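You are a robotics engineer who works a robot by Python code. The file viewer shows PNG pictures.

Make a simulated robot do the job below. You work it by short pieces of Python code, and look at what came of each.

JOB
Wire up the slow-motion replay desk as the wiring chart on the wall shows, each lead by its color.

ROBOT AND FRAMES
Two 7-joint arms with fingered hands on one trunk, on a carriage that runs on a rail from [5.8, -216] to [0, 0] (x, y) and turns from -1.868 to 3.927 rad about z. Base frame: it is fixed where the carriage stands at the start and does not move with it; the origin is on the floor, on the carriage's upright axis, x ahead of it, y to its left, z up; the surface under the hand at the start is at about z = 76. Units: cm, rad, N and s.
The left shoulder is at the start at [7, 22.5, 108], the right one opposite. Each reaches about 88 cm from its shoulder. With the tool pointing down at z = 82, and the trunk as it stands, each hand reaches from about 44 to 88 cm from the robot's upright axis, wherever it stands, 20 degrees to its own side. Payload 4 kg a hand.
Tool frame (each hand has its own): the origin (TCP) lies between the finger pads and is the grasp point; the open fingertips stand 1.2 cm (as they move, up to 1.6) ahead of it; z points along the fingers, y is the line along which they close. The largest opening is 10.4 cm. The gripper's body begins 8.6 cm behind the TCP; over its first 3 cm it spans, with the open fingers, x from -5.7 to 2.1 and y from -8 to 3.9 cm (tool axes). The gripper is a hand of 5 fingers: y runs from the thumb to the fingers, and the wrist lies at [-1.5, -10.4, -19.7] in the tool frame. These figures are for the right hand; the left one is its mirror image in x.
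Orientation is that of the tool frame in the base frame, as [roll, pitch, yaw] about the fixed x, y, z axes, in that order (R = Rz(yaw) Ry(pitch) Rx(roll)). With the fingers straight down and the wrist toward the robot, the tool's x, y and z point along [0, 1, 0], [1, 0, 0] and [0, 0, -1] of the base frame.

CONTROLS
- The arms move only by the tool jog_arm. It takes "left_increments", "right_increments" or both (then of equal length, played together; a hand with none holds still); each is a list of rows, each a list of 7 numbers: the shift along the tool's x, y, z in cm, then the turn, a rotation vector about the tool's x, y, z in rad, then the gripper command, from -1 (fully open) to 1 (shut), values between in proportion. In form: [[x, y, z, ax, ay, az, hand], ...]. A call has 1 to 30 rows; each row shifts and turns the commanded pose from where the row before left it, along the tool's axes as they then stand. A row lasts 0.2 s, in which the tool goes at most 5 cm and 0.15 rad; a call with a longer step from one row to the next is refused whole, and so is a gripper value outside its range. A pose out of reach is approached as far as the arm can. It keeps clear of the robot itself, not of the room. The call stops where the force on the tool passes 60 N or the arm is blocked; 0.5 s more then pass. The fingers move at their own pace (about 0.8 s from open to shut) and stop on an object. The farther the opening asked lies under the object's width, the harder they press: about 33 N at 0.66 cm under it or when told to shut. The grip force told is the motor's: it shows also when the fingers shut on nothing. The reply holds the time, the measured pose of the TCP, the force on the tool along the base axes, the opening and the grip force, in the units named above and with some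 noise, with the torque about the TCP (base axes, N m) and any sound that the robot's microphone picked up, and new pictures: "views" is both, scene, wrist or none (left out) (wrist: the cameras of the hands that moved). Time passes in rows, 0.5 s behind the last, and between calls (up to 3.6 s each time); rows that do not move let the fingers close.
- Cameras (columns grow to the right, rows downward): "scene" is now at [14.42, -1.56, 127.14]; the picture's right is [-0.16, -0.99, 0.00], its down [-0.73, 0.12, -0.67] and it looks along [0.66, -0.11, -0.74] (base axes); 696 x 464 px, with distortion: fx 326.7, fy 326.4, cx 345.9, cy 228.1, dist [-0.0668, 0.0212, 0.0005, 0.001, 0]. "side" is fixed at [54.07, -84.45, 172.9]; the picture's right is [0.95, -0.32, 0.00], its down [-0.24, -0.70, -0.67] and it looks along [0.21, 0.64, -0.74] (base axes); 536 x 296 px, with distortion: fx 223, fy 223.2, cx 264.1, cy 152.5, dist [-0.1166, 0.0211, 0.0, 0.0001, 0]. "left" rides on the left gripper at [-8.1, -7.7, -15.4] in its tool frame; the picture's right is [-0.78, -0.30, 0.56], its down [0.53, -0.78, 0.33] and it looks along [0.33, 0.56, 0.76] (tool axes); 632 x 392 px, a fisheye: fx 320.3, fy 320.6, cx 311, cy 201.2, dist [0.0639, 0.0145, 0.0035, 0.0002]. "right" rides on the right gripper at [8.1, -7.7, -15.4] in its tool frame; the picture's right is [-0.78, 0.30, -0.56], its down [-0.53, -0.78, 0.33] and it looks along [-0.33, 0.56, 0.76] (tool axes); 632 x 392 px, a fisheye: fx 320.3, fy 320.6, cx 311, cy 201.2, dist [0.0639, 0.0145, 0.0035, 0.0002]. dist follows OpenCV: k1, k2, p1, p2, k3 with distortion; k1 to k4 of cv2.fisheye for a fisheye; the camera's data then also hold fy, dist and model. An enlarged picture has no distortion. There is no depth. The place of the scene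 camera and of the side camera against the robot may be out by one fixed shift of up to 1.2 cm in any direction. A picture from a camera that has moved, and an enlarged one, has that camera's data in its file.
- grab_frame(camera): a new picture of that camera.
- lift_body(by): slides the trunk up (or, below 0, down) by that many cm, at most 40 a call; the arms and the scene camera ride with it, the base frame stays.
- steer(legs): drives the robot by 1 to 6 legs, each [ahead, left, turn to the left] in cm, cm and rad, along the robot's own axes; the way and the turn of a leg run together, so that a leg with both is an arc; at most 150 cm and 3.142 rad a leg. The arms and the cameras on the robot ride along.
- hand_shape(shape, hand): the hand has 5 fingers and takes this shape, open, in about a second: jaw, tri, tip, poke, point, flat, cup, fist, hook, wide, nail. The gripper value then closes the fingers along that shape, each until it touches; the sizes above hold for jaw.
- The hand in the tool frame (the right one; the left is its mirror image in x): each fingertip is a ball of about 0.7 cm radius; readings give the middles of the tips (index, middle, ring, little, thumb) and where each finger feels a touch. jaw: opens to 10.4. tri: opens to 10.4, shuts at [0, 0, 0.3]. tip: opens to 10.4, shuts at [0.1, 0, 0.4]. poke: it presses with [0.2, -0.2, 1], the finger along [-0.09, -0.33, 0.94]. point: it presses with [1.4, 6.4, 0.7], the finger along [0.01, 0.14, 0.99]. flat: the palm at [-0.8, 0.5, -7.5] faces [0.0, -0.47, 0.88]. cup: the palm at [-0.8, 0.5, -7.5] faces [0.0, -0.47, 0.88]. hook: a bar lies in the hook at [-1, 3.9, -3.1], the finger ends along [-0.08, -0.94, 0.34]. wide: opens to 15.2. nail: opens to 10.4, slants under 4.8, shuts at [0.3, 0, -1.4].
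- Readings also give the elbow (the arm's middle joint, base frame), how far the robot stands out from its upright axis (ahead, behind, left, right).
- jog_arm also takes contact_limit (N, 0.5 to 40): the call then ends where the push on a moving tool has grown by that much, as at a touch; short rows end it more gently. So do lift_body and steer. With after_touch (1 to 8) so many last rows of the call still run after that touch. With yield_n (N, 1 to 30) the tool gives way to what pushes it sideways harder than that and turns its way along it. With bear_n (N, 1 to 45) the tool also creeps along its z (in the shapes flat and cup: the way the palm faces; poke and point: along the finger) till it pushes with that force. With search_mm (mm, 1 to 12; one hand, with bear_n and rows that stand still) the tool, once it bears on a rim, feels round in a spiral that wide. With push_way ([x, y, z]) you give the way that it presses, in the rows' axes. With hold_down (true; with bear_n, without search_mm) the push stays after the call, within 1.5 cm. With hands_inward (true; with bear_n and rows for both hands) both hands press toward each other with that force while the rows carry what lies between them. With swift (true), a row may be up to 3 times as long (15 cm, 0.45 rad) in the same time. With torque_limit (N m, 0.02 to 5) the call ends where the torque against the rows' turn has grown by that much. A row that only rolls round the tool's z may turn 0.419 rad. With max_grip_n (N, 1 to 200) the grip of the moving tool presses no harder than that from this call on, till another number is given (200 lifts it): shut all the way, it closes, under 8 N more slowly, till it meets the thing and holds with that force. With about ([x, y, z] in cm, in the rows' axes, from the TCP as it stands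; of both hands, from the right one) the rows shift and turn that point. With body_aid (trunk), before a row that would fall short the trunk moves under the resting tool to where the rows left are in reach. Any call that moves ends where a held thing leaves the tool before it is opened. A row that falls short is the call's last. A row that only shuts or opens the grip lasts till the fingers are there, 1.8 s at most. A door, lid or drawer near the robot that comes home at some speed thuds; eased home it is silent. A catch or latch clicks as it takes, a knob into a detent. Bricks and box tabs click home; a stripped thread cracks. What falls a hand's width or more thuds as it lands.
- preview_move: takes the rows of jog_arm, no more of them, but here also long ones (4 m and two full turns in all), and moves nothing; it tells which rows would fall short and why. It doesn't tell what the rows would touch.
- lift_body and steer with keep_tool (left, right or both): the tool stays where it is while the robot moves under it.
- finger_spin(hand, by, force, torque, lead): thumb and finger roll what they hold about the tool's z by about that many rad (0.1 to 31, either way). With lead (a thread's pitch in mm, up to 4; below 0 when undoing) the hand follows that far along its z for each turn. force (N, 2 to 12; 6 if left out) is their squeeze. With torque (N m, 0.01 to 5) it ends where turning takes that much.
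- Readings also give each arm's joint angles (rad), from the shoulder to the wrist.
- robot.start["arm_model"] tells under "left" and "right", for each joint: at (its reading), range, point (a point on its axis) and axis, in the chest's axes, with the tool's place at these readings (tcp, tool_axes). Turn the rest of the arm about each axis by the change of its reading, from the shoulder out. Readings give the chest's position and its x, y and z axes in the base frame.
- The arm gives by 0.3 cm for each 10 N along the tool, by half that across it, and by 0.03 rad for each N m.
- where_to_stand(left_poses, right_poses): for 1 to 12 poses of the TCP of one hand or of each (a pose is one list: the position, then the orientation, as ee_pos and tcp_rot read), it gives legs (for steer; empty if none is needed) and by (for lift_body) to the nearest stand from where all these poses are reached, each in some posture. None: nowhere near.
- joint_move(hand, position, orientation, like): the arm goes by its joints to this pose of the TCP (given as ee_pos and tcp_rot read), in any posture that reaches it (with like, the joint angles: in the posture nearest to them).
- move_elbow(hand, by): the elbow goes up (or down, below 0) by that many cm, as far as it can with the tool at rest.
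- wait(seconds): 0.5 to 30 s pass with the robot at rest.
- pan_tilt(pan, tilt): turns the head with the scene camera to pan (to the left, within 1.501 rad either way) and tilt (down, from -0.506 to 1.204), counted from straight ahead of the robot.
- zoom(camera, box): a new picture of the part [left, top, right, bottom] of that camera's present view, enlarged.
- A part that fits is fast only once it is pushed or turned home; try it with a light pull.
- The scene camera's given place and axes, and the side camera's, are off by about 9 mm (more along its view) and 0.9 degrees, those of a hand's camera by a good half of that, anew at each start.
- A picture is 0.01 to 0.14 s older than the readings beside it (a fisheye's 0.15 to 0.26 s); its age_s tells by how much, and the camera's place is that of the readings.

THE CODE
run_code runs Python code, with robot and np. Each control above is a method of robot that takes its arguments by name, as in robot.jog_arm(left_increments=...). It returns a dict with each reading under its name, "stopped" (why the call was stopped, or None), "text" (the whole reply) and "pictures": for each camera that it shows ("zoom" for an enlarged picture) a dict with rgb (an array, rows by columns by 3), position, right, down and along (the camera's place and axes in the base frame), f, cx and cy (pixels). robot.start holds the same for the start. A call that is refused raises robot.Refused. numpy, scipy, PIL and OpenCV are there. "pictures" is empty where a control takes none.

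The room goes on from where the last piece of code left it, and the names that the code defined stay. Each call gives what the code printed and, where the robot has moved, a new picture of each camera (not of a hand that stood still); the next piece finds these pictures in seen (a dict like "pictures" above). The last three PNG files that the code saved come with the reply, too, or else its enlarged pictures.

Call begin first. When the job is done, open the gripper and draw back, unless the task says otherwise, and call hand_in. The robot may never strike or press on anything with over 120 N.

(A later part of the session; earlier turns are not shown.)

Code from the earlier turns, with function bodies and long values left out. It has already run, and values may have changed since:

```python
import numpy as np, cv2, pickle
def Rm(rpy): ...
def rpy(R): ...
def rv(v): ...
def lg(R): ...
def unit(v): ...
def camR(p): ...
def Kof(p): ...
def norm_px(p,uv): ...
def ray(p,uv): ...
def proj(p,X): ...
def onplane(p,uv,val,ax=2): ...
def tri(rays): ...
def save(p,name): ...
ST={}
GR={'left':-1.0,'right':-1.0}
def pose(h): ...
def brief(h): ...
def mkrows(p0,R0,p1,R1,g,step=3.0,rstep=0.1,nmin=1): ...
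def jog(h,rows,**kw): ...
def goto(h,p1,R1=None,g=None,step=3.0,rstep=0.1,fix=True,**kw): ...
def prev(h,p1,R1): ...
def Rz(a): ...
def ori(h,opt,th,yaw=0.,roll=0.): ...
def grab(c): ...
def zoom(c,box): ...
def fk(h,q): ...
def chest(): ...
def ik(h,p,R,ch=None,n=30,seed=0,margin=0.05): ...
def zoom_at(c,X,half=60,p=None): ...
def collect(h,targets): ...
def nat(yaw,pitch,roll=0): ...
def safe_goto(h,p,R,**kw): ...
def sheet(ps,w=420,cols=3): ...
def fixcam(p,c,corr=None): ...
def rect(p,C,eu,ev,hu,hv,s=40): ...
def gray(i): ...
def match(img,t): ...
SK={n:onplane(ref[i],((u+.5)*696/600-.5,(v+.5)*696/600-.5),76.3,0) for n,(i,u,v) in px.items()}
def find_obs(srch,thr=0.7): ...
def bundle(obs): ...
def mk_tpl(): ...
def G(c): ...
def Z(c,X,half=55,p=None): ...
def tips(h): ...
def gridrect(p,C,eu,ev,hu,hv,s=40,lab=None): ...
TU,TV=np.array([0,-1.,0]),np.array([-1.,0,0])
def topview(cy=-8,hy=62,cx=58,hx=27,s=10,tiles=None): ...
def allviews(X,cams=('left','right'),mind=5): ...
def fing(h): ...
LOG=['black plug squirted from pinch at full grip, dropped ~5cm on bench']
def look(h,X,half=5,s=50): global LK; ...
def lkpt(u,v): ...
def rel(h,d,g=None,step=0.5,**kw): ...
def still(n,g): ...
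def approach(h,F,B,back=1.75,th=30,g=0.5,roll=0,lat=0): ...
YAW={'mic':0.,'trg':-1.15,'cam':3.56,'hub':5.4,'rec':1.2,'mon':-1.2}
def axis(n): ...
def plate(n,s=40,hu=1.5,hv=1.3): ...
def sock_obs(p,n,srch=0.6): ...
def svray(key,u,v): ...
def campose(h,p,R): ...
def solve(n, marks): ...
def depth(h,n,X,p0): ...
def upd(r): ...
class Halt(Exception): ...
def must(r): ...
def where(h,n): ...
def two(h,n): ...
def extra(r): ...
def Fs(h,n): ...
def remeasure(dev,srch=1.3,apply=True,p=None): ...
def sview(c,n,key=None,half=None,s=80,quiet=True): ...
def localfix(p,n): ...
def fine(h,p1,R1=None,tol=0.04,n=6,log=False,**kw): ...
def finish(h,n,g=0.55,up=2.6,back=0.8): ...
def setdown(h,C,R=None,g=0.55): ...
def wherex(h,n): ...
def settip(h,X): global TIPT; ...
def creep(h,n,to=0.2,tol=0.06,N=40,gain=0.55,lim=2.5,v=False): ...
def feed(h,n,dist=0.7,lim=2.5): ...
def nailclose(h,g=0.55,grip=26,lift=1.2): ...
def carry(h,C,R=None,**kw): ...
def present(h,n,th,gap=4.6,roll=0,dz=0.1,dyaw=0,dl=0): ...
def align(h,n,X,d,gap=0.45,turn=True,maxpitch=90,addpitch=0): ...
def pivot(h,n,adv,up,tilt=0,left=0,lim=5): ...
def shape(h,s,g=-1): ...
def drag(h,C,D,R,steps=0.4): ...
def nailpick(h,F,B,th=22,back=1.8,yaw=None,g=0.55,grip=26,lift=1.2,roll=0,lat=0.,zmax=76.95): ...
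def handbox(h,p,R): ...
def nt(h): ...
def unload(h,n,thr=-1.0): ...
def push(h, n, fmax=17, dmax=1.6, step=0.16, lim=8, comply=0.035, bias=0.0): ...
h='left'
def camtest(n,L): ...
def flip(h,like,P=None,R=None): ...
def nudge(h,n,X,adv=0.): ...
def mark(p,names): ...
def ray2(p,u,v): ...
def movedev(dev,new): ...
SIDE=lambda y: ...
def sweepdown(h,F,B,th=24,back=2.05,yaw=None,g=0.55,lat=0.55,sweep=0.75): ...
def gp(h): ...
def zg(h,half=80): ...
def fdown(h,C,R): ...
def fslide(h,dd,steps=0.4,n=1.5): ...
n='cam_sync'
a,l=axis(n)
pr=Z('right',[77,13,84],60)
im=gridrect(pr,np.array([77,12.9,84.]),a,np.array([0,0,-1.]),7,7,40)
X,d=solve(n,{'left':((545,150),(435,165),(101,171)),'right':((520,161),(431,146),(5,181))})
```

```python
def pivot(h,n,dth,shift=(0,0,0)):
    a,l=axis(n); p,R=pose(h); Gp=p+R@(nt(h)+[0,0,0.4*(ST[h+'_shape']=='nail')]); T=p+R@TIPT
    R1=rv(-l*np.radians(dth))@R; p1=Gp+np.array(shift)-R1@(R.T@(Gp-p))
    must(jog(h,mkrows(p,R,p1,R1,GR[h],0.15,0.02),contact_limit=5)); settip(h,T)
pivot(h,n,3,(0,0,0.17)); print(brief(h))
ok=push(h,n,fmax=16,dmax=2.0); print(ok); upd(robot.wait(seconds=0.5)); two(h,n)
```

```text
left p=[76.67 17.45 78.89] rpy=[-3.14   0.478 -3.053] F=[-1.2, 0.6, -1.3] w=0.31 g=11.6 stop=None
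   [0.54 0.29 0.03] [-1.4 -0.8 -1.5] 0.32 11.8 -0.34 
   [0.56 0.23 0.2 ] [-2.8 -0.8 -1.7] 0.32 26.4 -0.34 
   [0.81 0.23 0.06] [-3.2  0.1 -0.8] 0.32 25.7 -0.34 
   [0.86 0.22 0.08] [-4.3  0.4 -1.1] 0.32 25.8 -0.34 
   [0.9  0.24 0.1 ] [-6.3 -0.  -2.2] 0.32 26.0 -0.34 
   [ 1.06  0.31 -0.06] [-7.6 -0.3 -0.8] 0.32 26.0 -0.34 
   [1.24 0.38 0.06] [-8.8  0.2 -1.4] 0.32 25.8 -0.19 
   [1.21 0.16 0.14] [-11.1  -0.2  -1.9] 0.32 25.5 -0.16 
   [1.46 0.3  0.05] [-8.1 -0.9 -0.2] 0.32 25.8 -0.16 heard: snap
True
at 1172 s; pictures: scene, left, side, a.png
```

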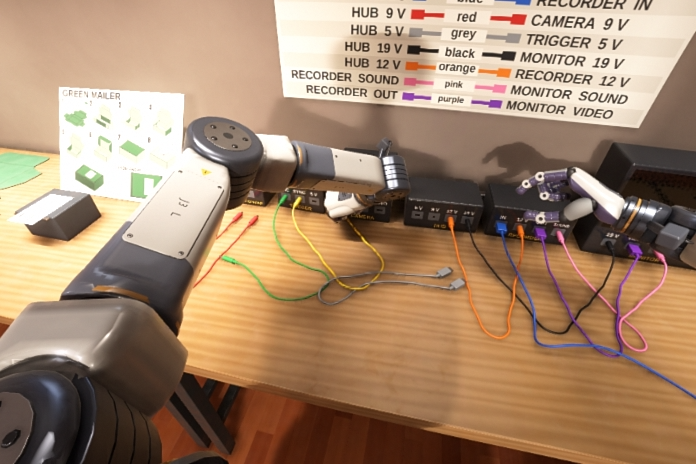

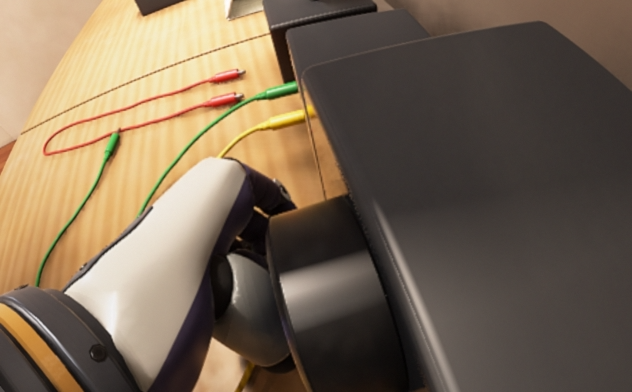

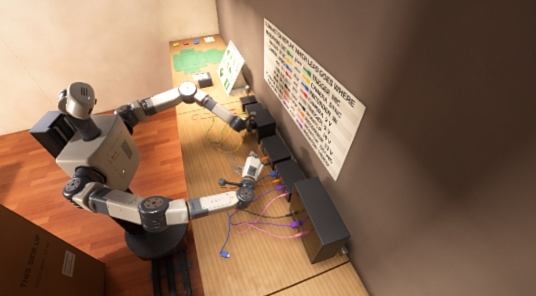

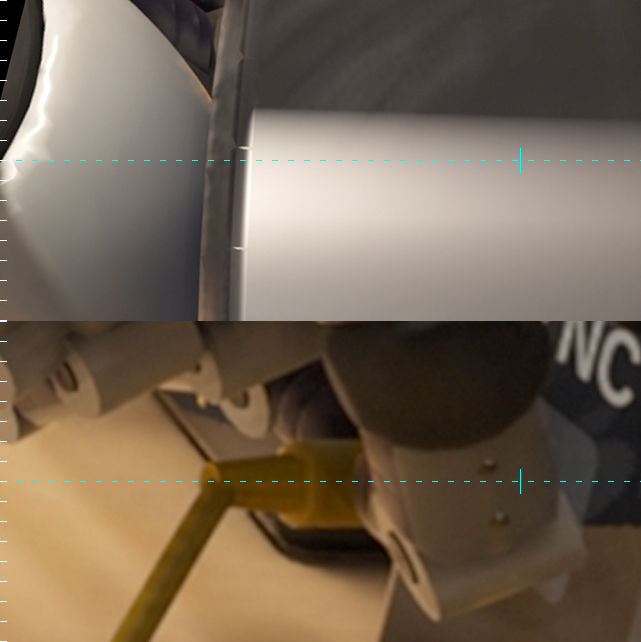

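```python
finish(h,n,g=0.55,back=1.8,up=2.2)
must(rel(h,-a*5+[0,0,3.5],step=0.8,contact_limit=4))
print(safe_goto('right',[56,-42,102],nat(50,48,18),step=2.5,fix=False))
shape(h,'tip',0.5)
print(safe_goto(h,[66,5,87],ori(h,'A',28,-20),g=0.5,step=2.5,fix=False))
print(safe_goto(h,[62.5,-4.5,83.5],ori(h,'A',28,-45),g=0.5,step=2,fix=False)); upd(robot.wait(seconds=0.5))
X=np.array([63.5,-8,77.0]); a_=Z(h,X,110); LK=(X,7,40,a_); save(gridrect(a_,X,TU,TV,7,7,40),'a.png'); print(ST['left_joint angles'])
```

```text
pull test [1.42 0.2  0.03] [ 3.  -2.9 -2.3] 
left p=[77.68 17.41 78.93] rpy=[-3.139  0.478 -3.054] F=[0.3, -0.6, 0.0] w=2.5 g=0.1 stop=None
True
True
True
[1.805, 0.548, -2.012, 1.89, -2.231, 1.482, -0.419]
at 1195 s; pictures: scene, right, left, side, a.png
```

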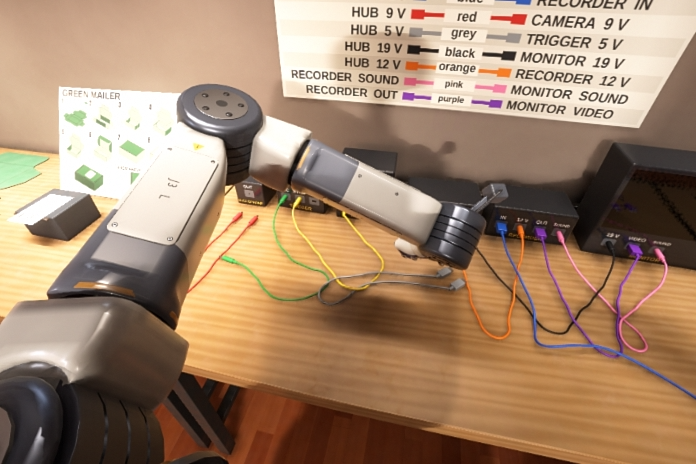

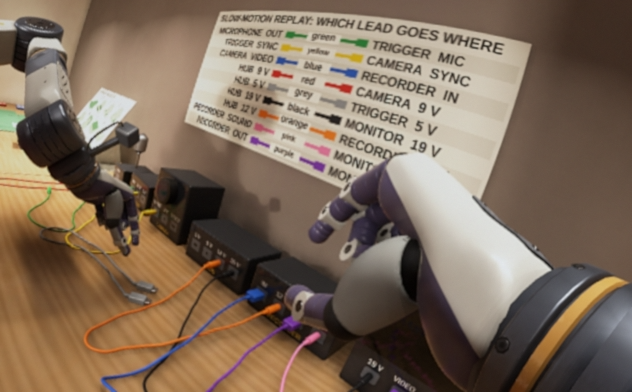

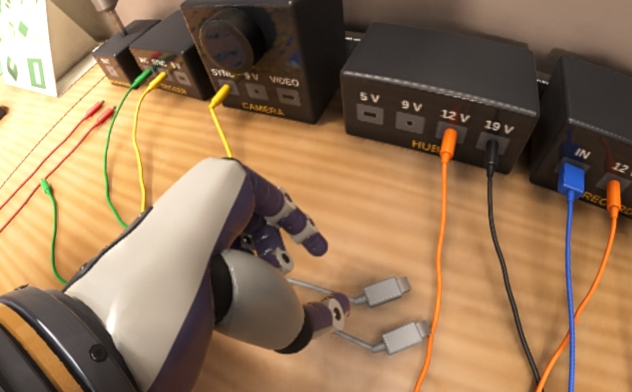

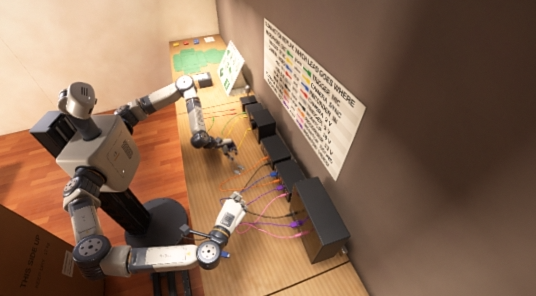

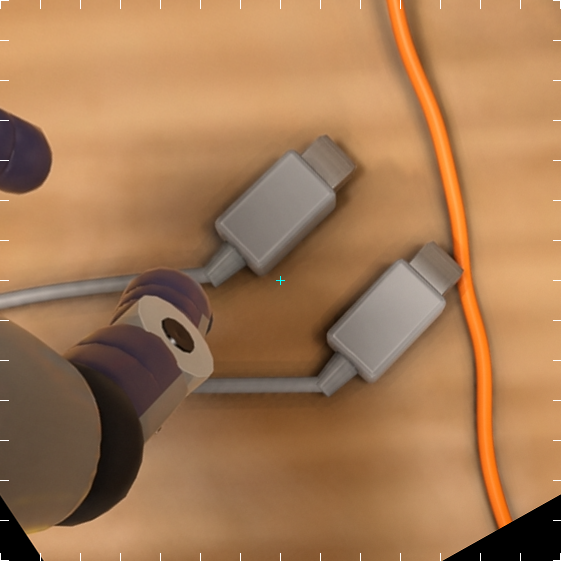

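```python
F=lkpt(308,171); B=lkpt(238,241); print(F,B)
C=nailpick(h,F,B,th=30,back=1.95,g=0.52,lat=0.2,zmax=77.1); zg(h,90)
```

```text
[66.225 -8.7   77.   ] [64.475 -6.95  77.   ]
yaw -45.0 down [76.857 76.992] [[0.47, 1.98, 1.12], None, None, None, [0.5, -2.22, 1.25]]
1.13 [-0.09, 1.11, 0.45] [-0.12, -1.6, 0.37] touch=[[-0.05, 0.82, 0.53], None, None, None, [0.02, -1.14, 0.36]]
left p=[64.66 -7.09 78.23] rpy=[-3.14   0.517  2.358] F=[-0.1, 0.0, -0.3] w=1.09 g=12.0 stop=None [-0.05, 1.06, 0.41] [0.01, -1.47, 0.26] touch=[[-0.11, 0.65, 0.38], None, None, None, [-0.13, -1.0, 0.27]]
at 1205 s; pictures: scene, left, side, a.png
```

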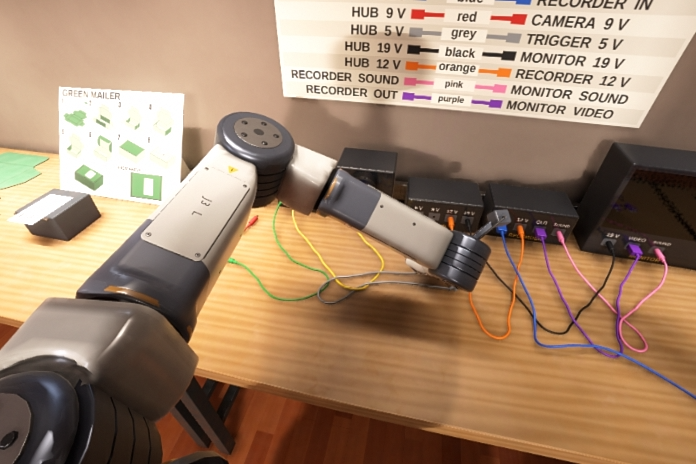

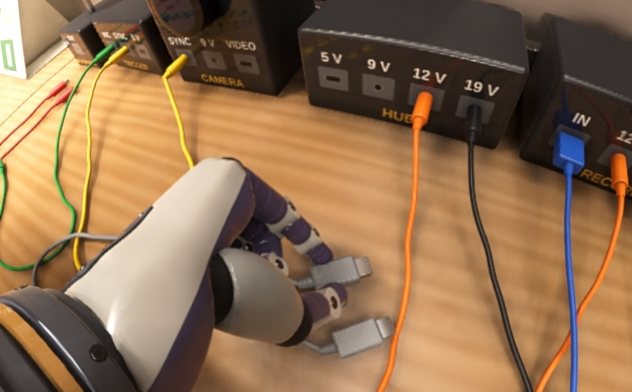

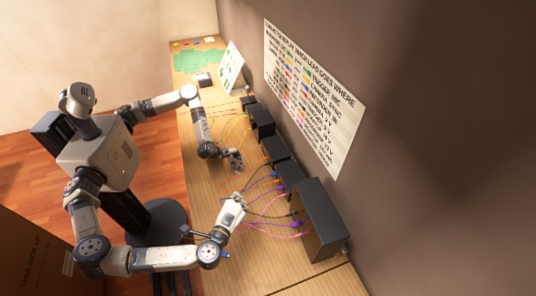

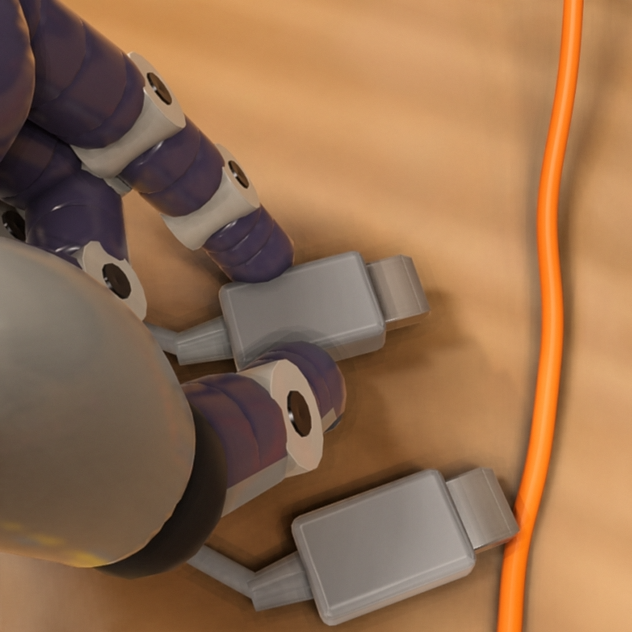

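```python
n='trg_5'
remeasure('trg',apply=False)
carry(h,[64.5,-5,82.5]); carry(h,[64,10,84],ori(h,'A',30,-20)); print(brief(h))
carry(h,[68,24.5,84],ori(h,'A',30,-3)); print(brief(h),fing(h))
present(h,n,29,gap=4.8,dz=0.35)
print(safe_goto('right',[62,-24,99],nat(58,50,20),step=2.5,fix=False)); print(SIDE(-9))
upd(robot.wait(seconds=0.5)); two(h,n)
```

```text
trg not seen
left p=[64.1   9.85 84.24] rpy=[3.139 0.526 2.791] F=[1.4, 0.5, -1.2] w=1.1 g=11.6 stop=None
left p=[67.54 24.57 84.35] rpy=[-3.137  0.524  3.085] F=[0.5, -0.2, -1.4] w=1.1 g=11.7 stop=None [-0.05, 1.06, 0.41] [-0.14, -1.56, 0.26] touch=[[-0.07, 0.71, 0.34], None, None, None, [-0.15, -1.04, 0.33]]
left p=[74.42 26.29 80.68] rpy=[-3.142  0.512  3.098] F=[-0.1, 0.1, -0.1] w=1.1 g=11.7 stop=None [-0.05, 1.06, 0.41] [-0.14, -1.56, 0.26] touch=[[-0.1, 0.69, 0.36], None, None, None, [-0.1, -0.92, 0.31]]
True
True
at 1219 s; pictures: scene, right, left, side, a.png
```

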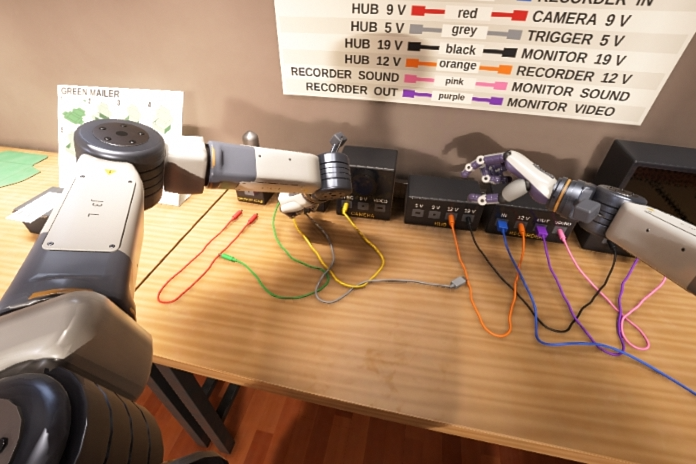

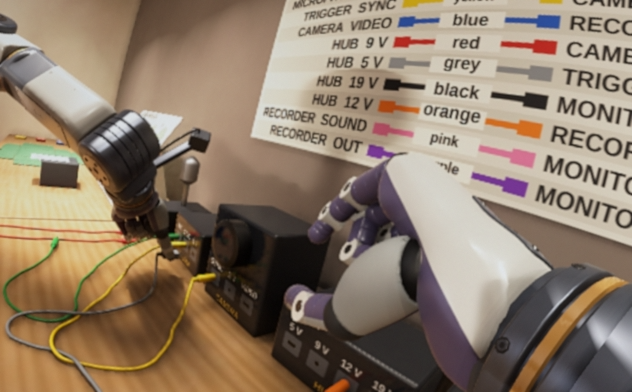

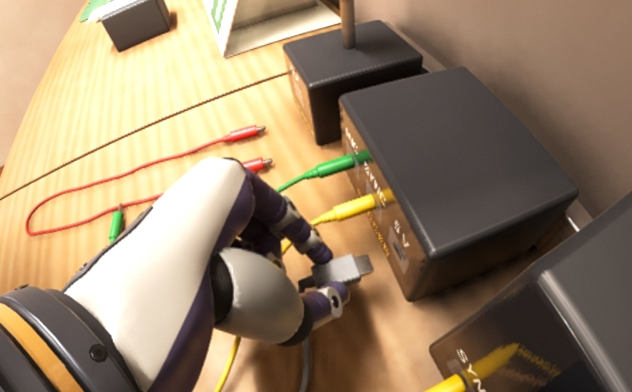

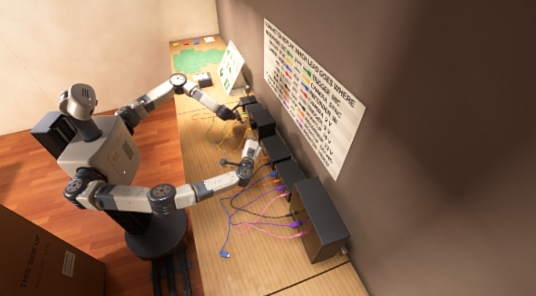

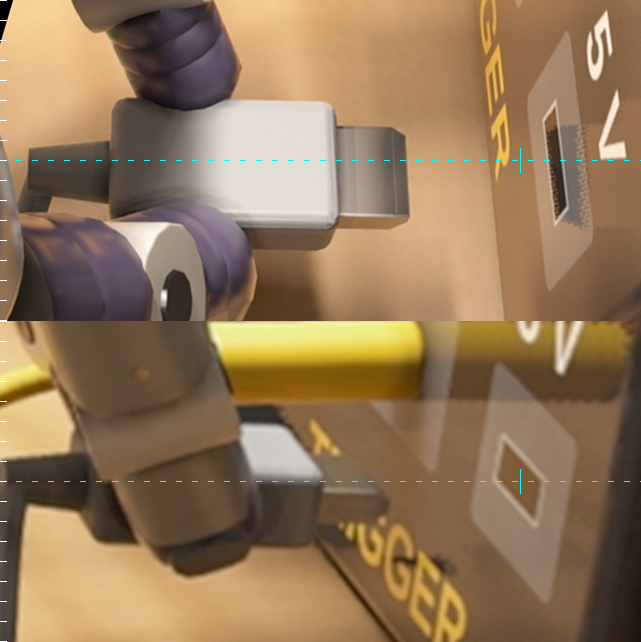

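```python
X,d=solve(n,{'left':((555,163),(408,178),(30,169)),'right':((520,160),(368,160),(5,153))})
align(h,n,X,d,gap=0.6); upd(robot.wait(seconds=0.5)); two(h,n)
```

```text
tip along -1.91 left -0.24 up 0.10 | yaw -1.2 pitch -0.7 res [0.07 0.07]
[-0.6   0.14 -0.05] left p=[75.63 26.28 80.5 ] rpy=[3.136 0.516 3.112] F=[0.0, -0.2, -0.7] w=1.09 g=12.0 stop=None
at 1221 s; pictures: scene, left, side, a.png
```

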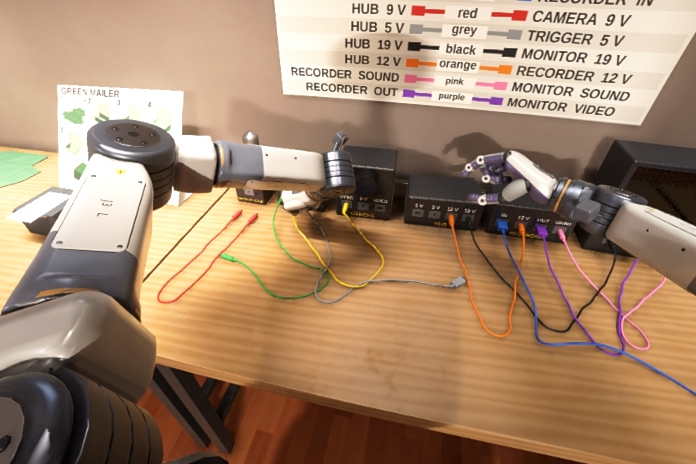

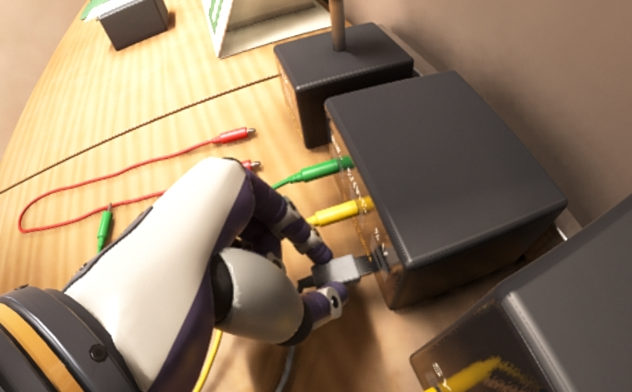

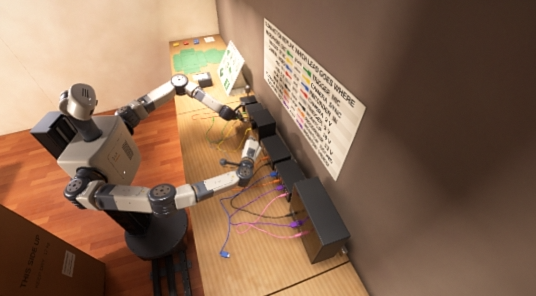

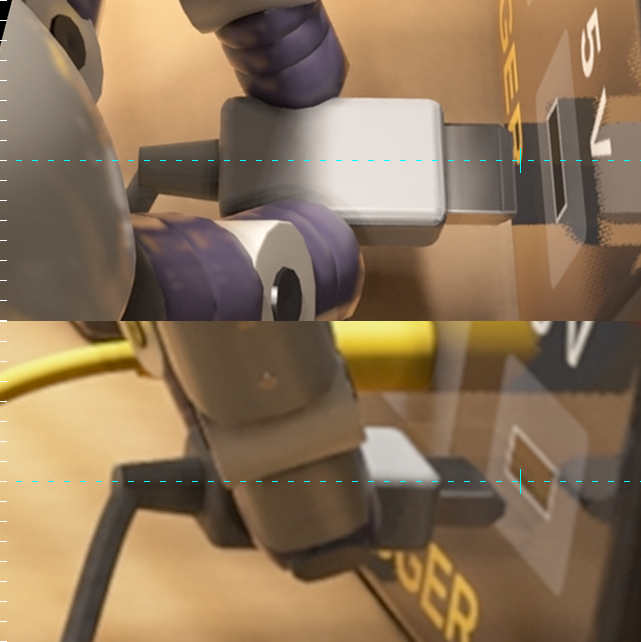

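```python
X,d=solve(n,{'left':((556,159),(514,174),(141,167)),'right':((532,151),(484,168),(120,165))})
nudge(h,n,X,0.25); two(h,n)
```

```text
tip along -0.55 left -0.13 up -0.17 | yaw -1.1 pitch -0.1 res [0.05 0.05]
at 1222 s; pictures: scene, side, a.png
```

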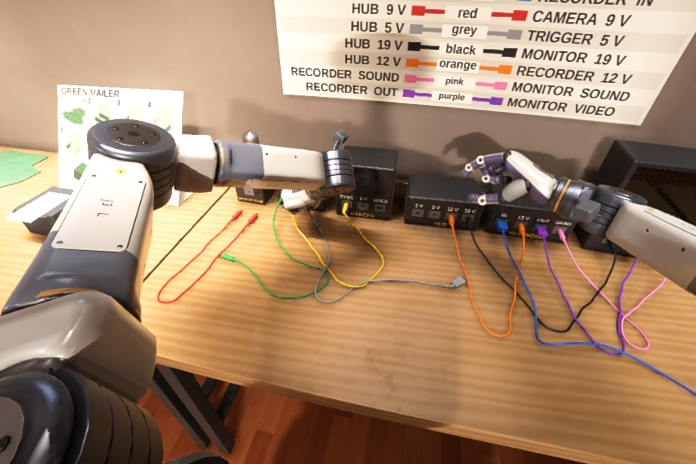

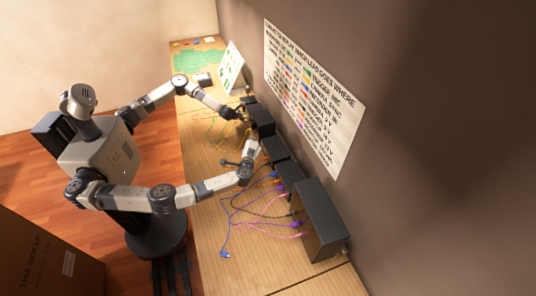

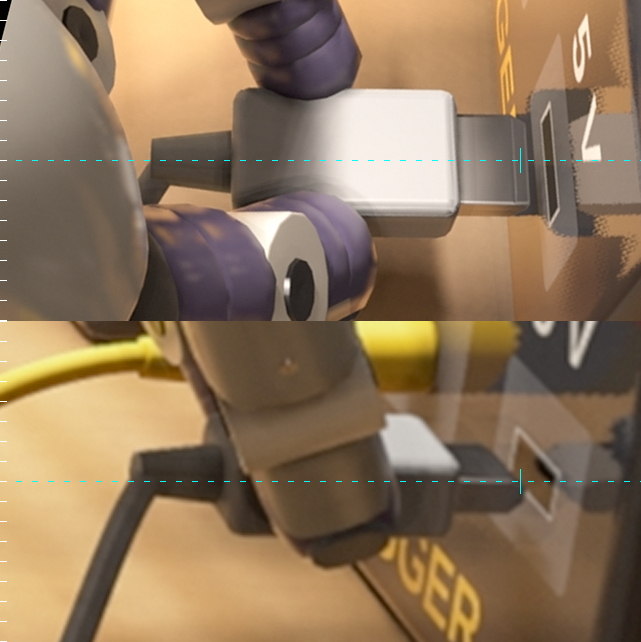

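```python
settip(h,SK[n]-a*0.3) if False else None
a,l=axis(n); feed(h,n,0.75); upd(robot.wait(seconds=0.5)); two(h,n)
```

```text
feed [ 0.08 -0.13  0.05] [-0.8 -0.4 -0.3] 1.05 16.7 stopped in row 11 (left hand): the force on the tool changed by as much as was asked; the
at 1225 s; pictures: scene, left, side, a.png
```

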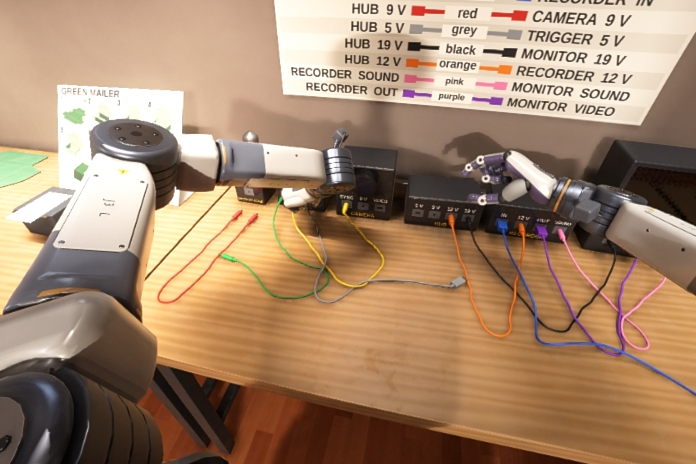

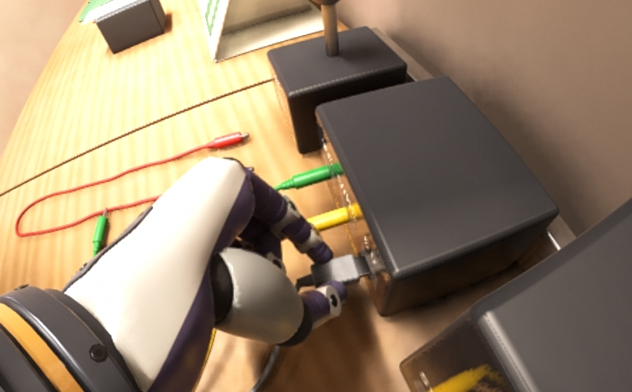

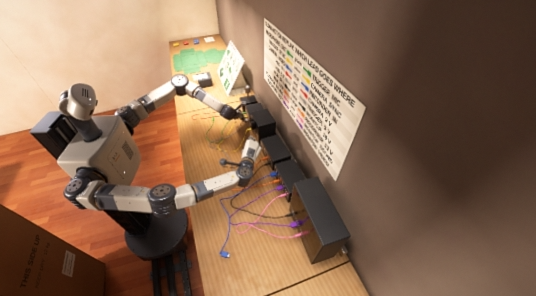

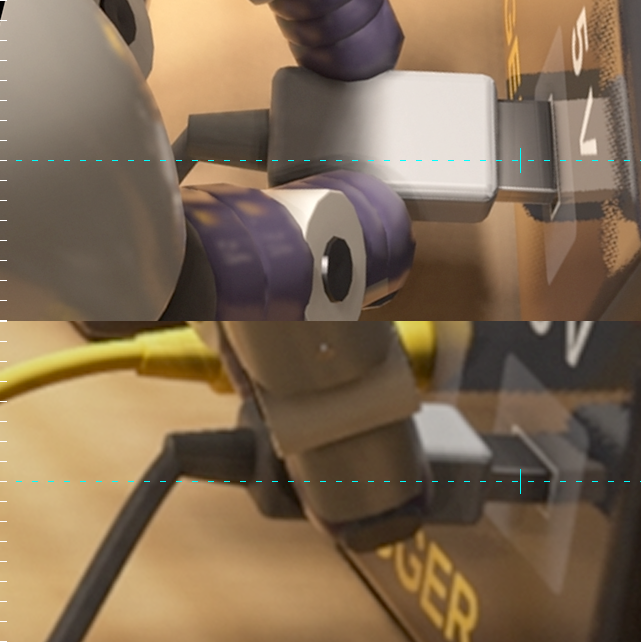

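```python
jog(h,still(3,1.0),max_grip_n=32); rel(h,-l*0.07+[0,0,-0.12],step=0.07)
ok=push(h,n,fmax=17,dmax=1.6,bias=0.15); print(ok); upd(robot.wait(seconds=0.5)); two(h,n)
```

```text
[ 0.37 -0.16 -0.11] [-2.4 -1.4  0.9] 0.82 31.7 -0.13 
   [ 0.41 -0.15 -0.12] [-4.5 -1.   0.9] 0.82 31.7 -0.09 
   [ 0.56 -0.15 -0.02] [-6.6 -0.7  1. ] 0.81 31.7 -0.09 
   [ 0.8  -0.31 -0.  ] [-5.5 -0.8  0.4] 0.81 32.1 -0.09 
   [ 0.88 -0.34  0.1 ] [-6.9 -1.6  0.9] 0.83 31.3 -0.09 
   [ 0.92 -0.38  0.11] [-7.1 -0.2  0.6] 0.83 32.1 -0.09 
   [ 1.05 -0.44  0.04] [-8.3 -0.2  0.3] 0.83 31.9 -0.09 
   [ 1.46 -0.4   0.08] [-9.  -1.4  1.4] 0.83 32.1 -0.13 
   [ 1.32 -0.52 -0.1 ] [-11.1  -0.8   1.2] 0.94 31.7 -0.13 
   [ 1.53 -0.52  0.05] [-12.4   0.6   2.1] 0.95 31.9 -0.07 
   [ 1.57 -0.55  0.03] [-14.8   1.3   1.6] 0.97 32.0 -0.07 
   [ 1.64 -0.51  0.15] [-13.9   0.8   1. ] 0.97 31.5 -0.07 
False
at 1245 s; pictures: scene, left, side, a.png
```

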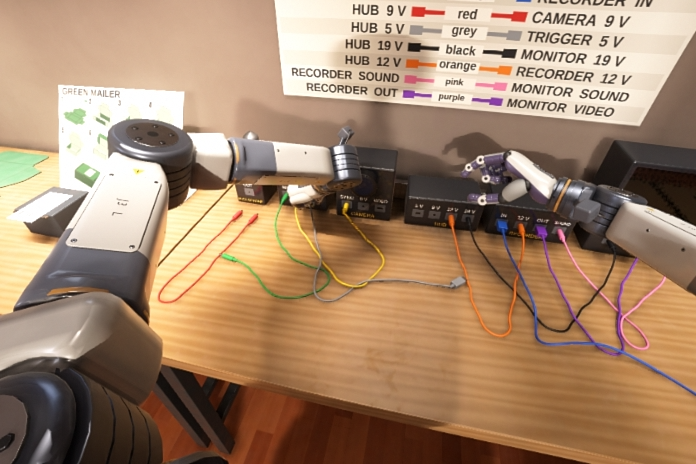

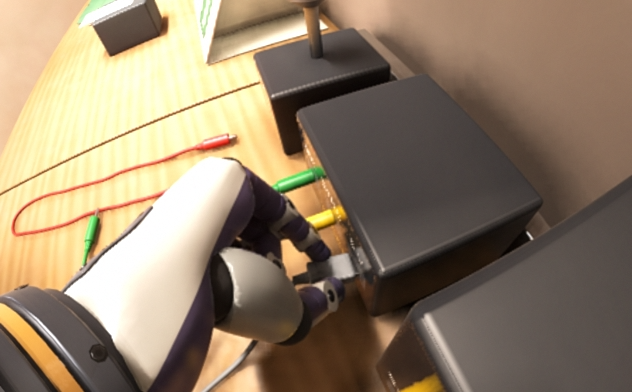

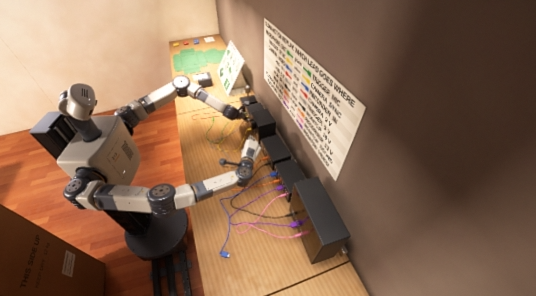

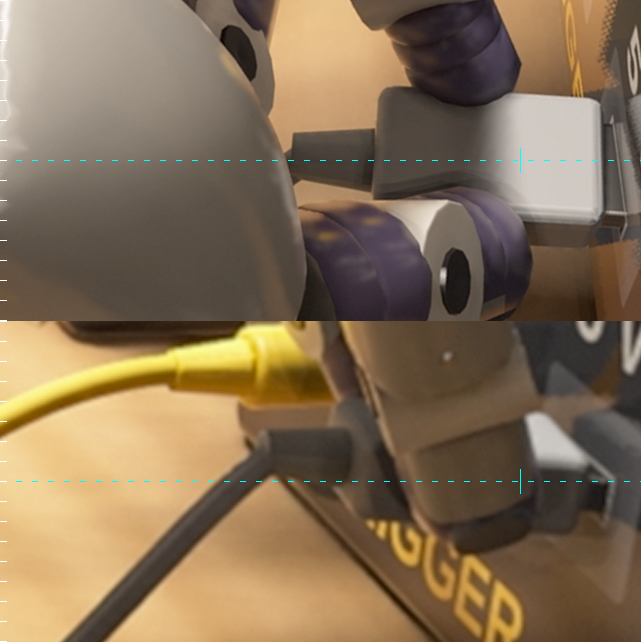

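```python
unload(h,n); jog(h,still(3,0.55)); upd(robot.wait(seconds=0.5)); print(brief(h),fing(h))
X=np.array([79,29,84.0]); a_=Z(h,X,130); LK=(X,8,35,a_); save(gridrect(a_,X,TU,TV,8,8,35),'b.png')
pr=Z('right',[79,27,80],35); save(mark(pr,['trg_mic','trg_sync','trg_5','cam_sync']),'c.png')
two(h,n)
```

```text
unloaded [ 1.39 -0.73 -0.  ] [ 2.3  2.2 -0.5] [-0.15, 1.03, 0.37] [-0.33, -1.45, 0.29] touch=[[-0.16, 0.83, 0.34], None, None, None, [-0.2, -0.92, 0.25]]
left p=[77.57 25.68 80.66] rpy=[3.135 0.516 3.112] F=[0.4, 0.1, 0.5] w=2.46 g=0.1 stop=None [0.01, 1.96, 0.34] [-0.06, -1.97, 0.31] touch=[]
trg_mic 244 204
trg_sync 298 265
trg_5 357 331
cam_sync 535 508
at 1255 s; pictures: scene, left, side, b.png, c.png, a.png
```

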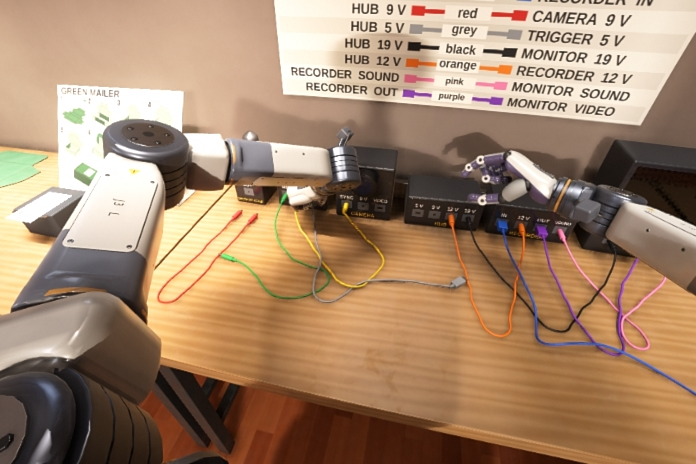

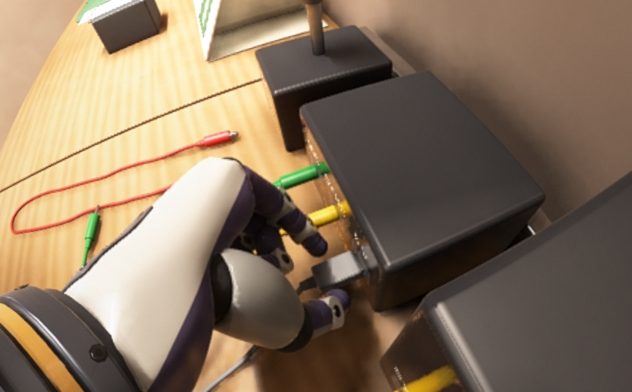

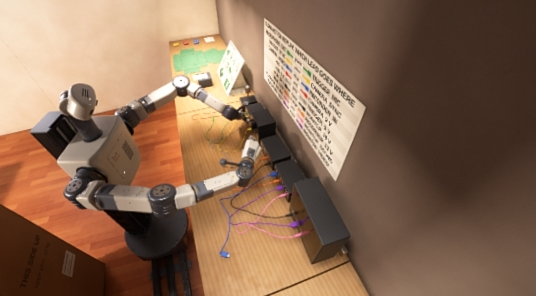

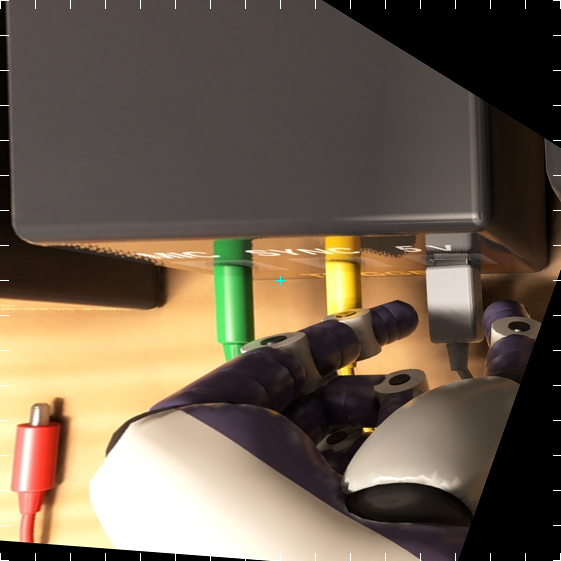

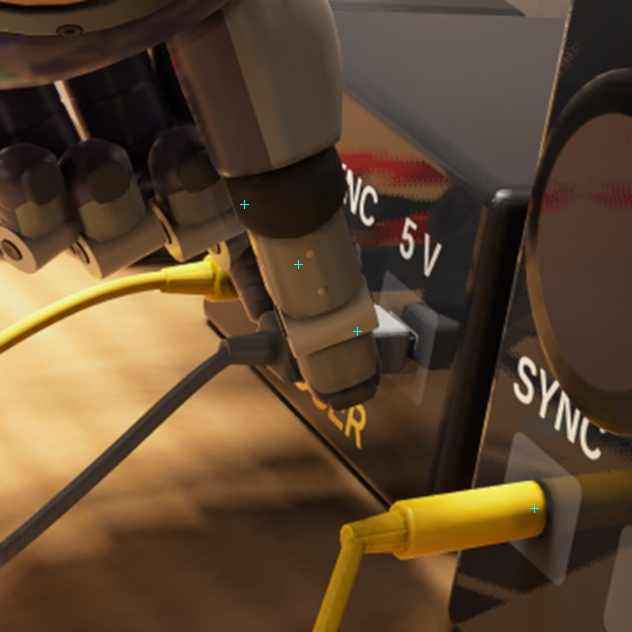

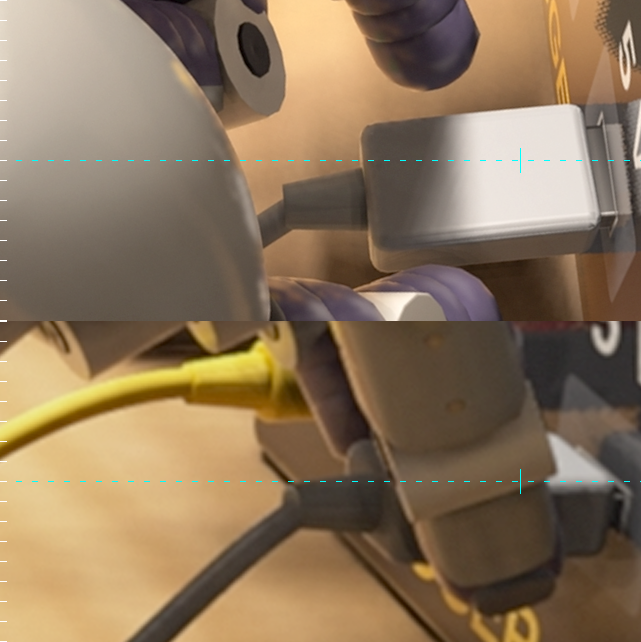

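```python
G0=gp(h); SK['trg_5'][:2]+=[0.8,-0.12]; SK['trg_sync'][:2]+=[0.5,-0.1]; SK['trg_mic'][:2]+=[0.15,-0.1]; YAW['trg']=2.2
a,l=axis(n); R1=ori(h,'A',29,2.2); C=G0+[0,0,-0.35]+a*0.1
must(goto(h,C-R1@nt(h),R1,g=0.55,step=0.2,rstep=0.02,fix=False,contact_limit=4))
jog(h,still(8,1.0),max_grip_n=8); print(brief(h),fing(h),Fs(h,n))
jog(h,still(4,1.0),max_grip_n=32); print(brief(h),fing(h),Fs(h,n))
settip(h,SK[n]+a*0.62); upd(robot.wait(seconds=0.5)); two(h,n)
```

```text
left p=[77.62 25.51 80.3 ] rpy=[-3.136  0.511 -3.096] F=[-0.7, -0.5, -1.0] w=1.38 g=7.9 stop=None [-0.06, 1.38, 0.45] [0.01, -1.39, 0.26] touch=[[-0.09, 0.86, 0.39], None, None, None, [0.0, -0.81, 0.22]] [-0.7 -0.5 -1. ]
left p=[77.65 25.48 80.3 ] rpy=[-3.138  0.511 -3.097] F=[1.7, -0.4, 0.3] w=1.15 g=32.1 stop=None [-0.06, 1.38, 0.45] [0.06, -1.23, 0.2] touch=[[-0.1, 0.83, 0.33], None, None, None, [0.06, -0.65, 0.2]] [ 1.7 -0.5  0.3]
at 1260 s; pictures: scene, left, side, a.png
```

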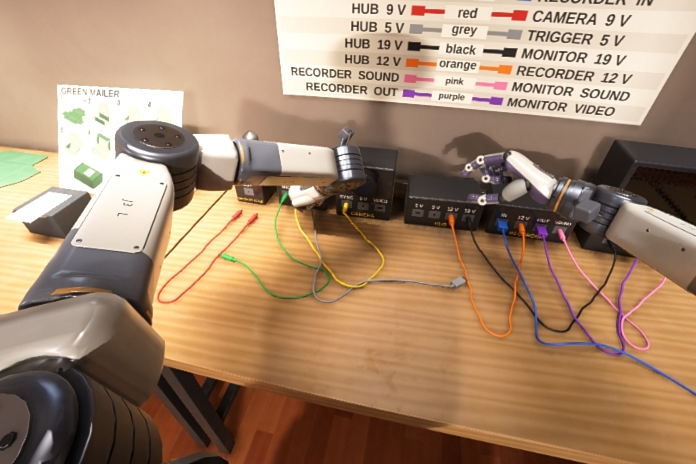

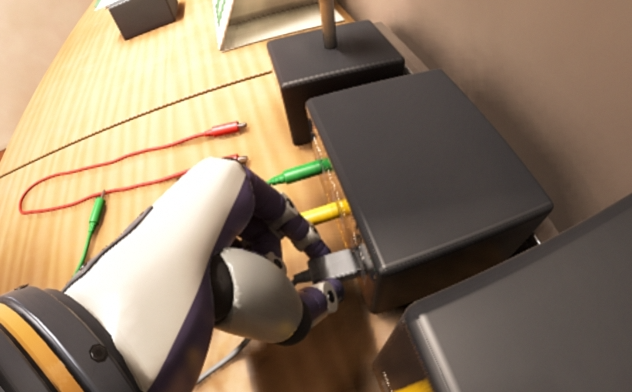

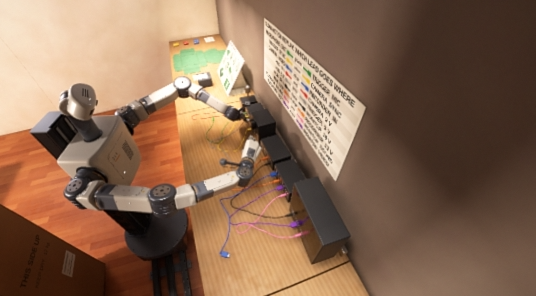

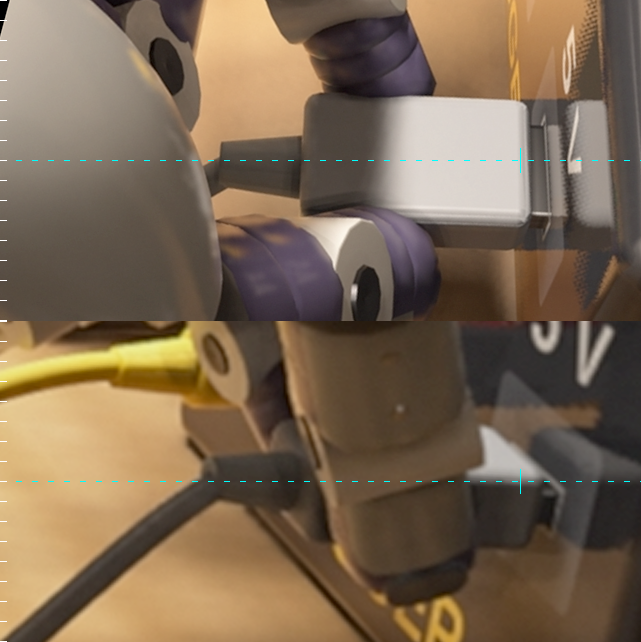

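```python
rel(h,-l*0.07,step=0.07)
ok=push(h,n,fmax=18,dmax=1.45,bias=0.12); print(ok); upd(robot.wait(seconds=0.5)); two(h,n)
```

```text
[ 0.77  0.12 -0.07] [-2.  -0.2  0.2] 1.17 32.1 0.06 
   [0.78 0.13 0.1 ] [-4.9  1.8  0.3] 1.17 31.9 0.01 
   [0.79 0.12 0.04] [-7.5 -0.5  0.4] 1.17 31.5 0.07 
   [ 0.91  0.09 -0.11] [-9.8  0.3 -0.4] 1.17 31.7 0.07 heard: snap
True
at 1267 s; pictures: scene, left, side, a.png
```

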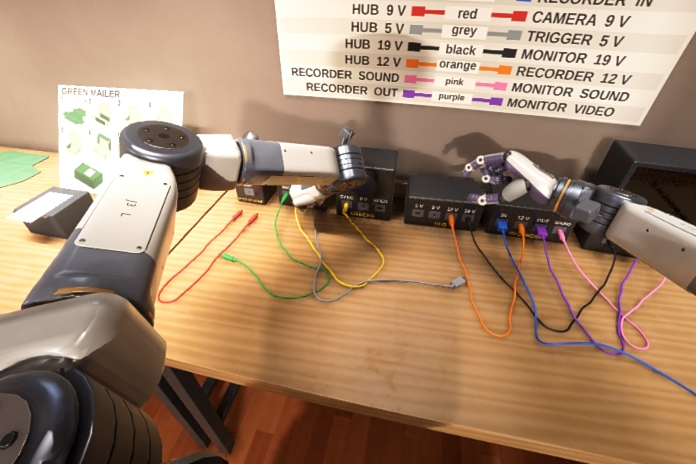

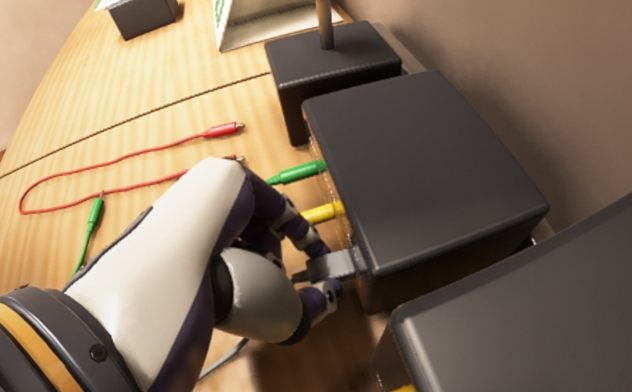

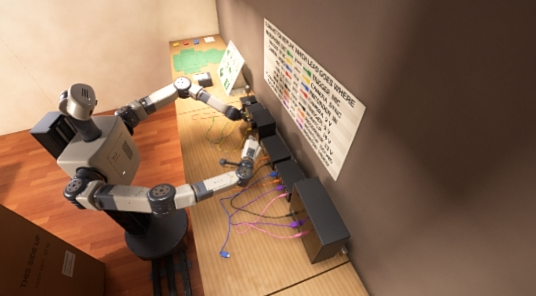

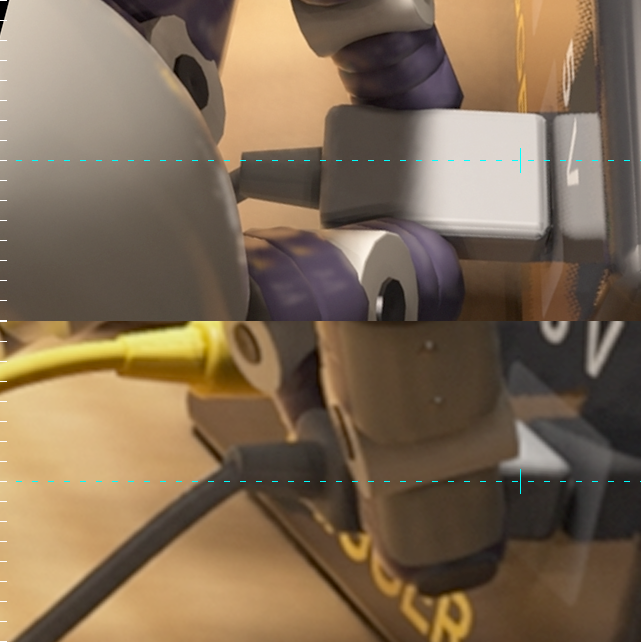

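```python
finish(h,n,g=0.52,back=1.5,up=3.0)
LOG[-1]='trigger box slid back ~2 cm to the rail and turned ~3 deg while plugging'
print(safe_goto('right',[56,-42,102],nat(50,48,18),step=2.5,fix=False))
must(goto(h,[68,27,88],ori(h,'A',26,3),step=1.5,fix=False))
print(safe_goto(h,[58,50,93],ori(h,'A',24,10),step=2.5,fix=False))
shape(h,'nail',0.55)
save(topview(cy=15,hy=42,cx=60,hx=24,s=13,tiles=[[60,-5,76],[58,15,76],[70,25,76],[62,38,76]]),'a.png')
save(Z('scene',[60,16,76],62)['rgb'],'b.png')
```

```text
pull test [ 0.67 -0.15 -0.05] [4.8 0.2 0.1] 
left p=[77.72 25.47 80.23] rpy=[-3.137  0.511 -3.098] F=[0.6, -0.5, -0.7] w=2.75 g=0.0 stop=None
True
True
at 1288 s; pictures: scene, right, left, side, a.png, b.png
```

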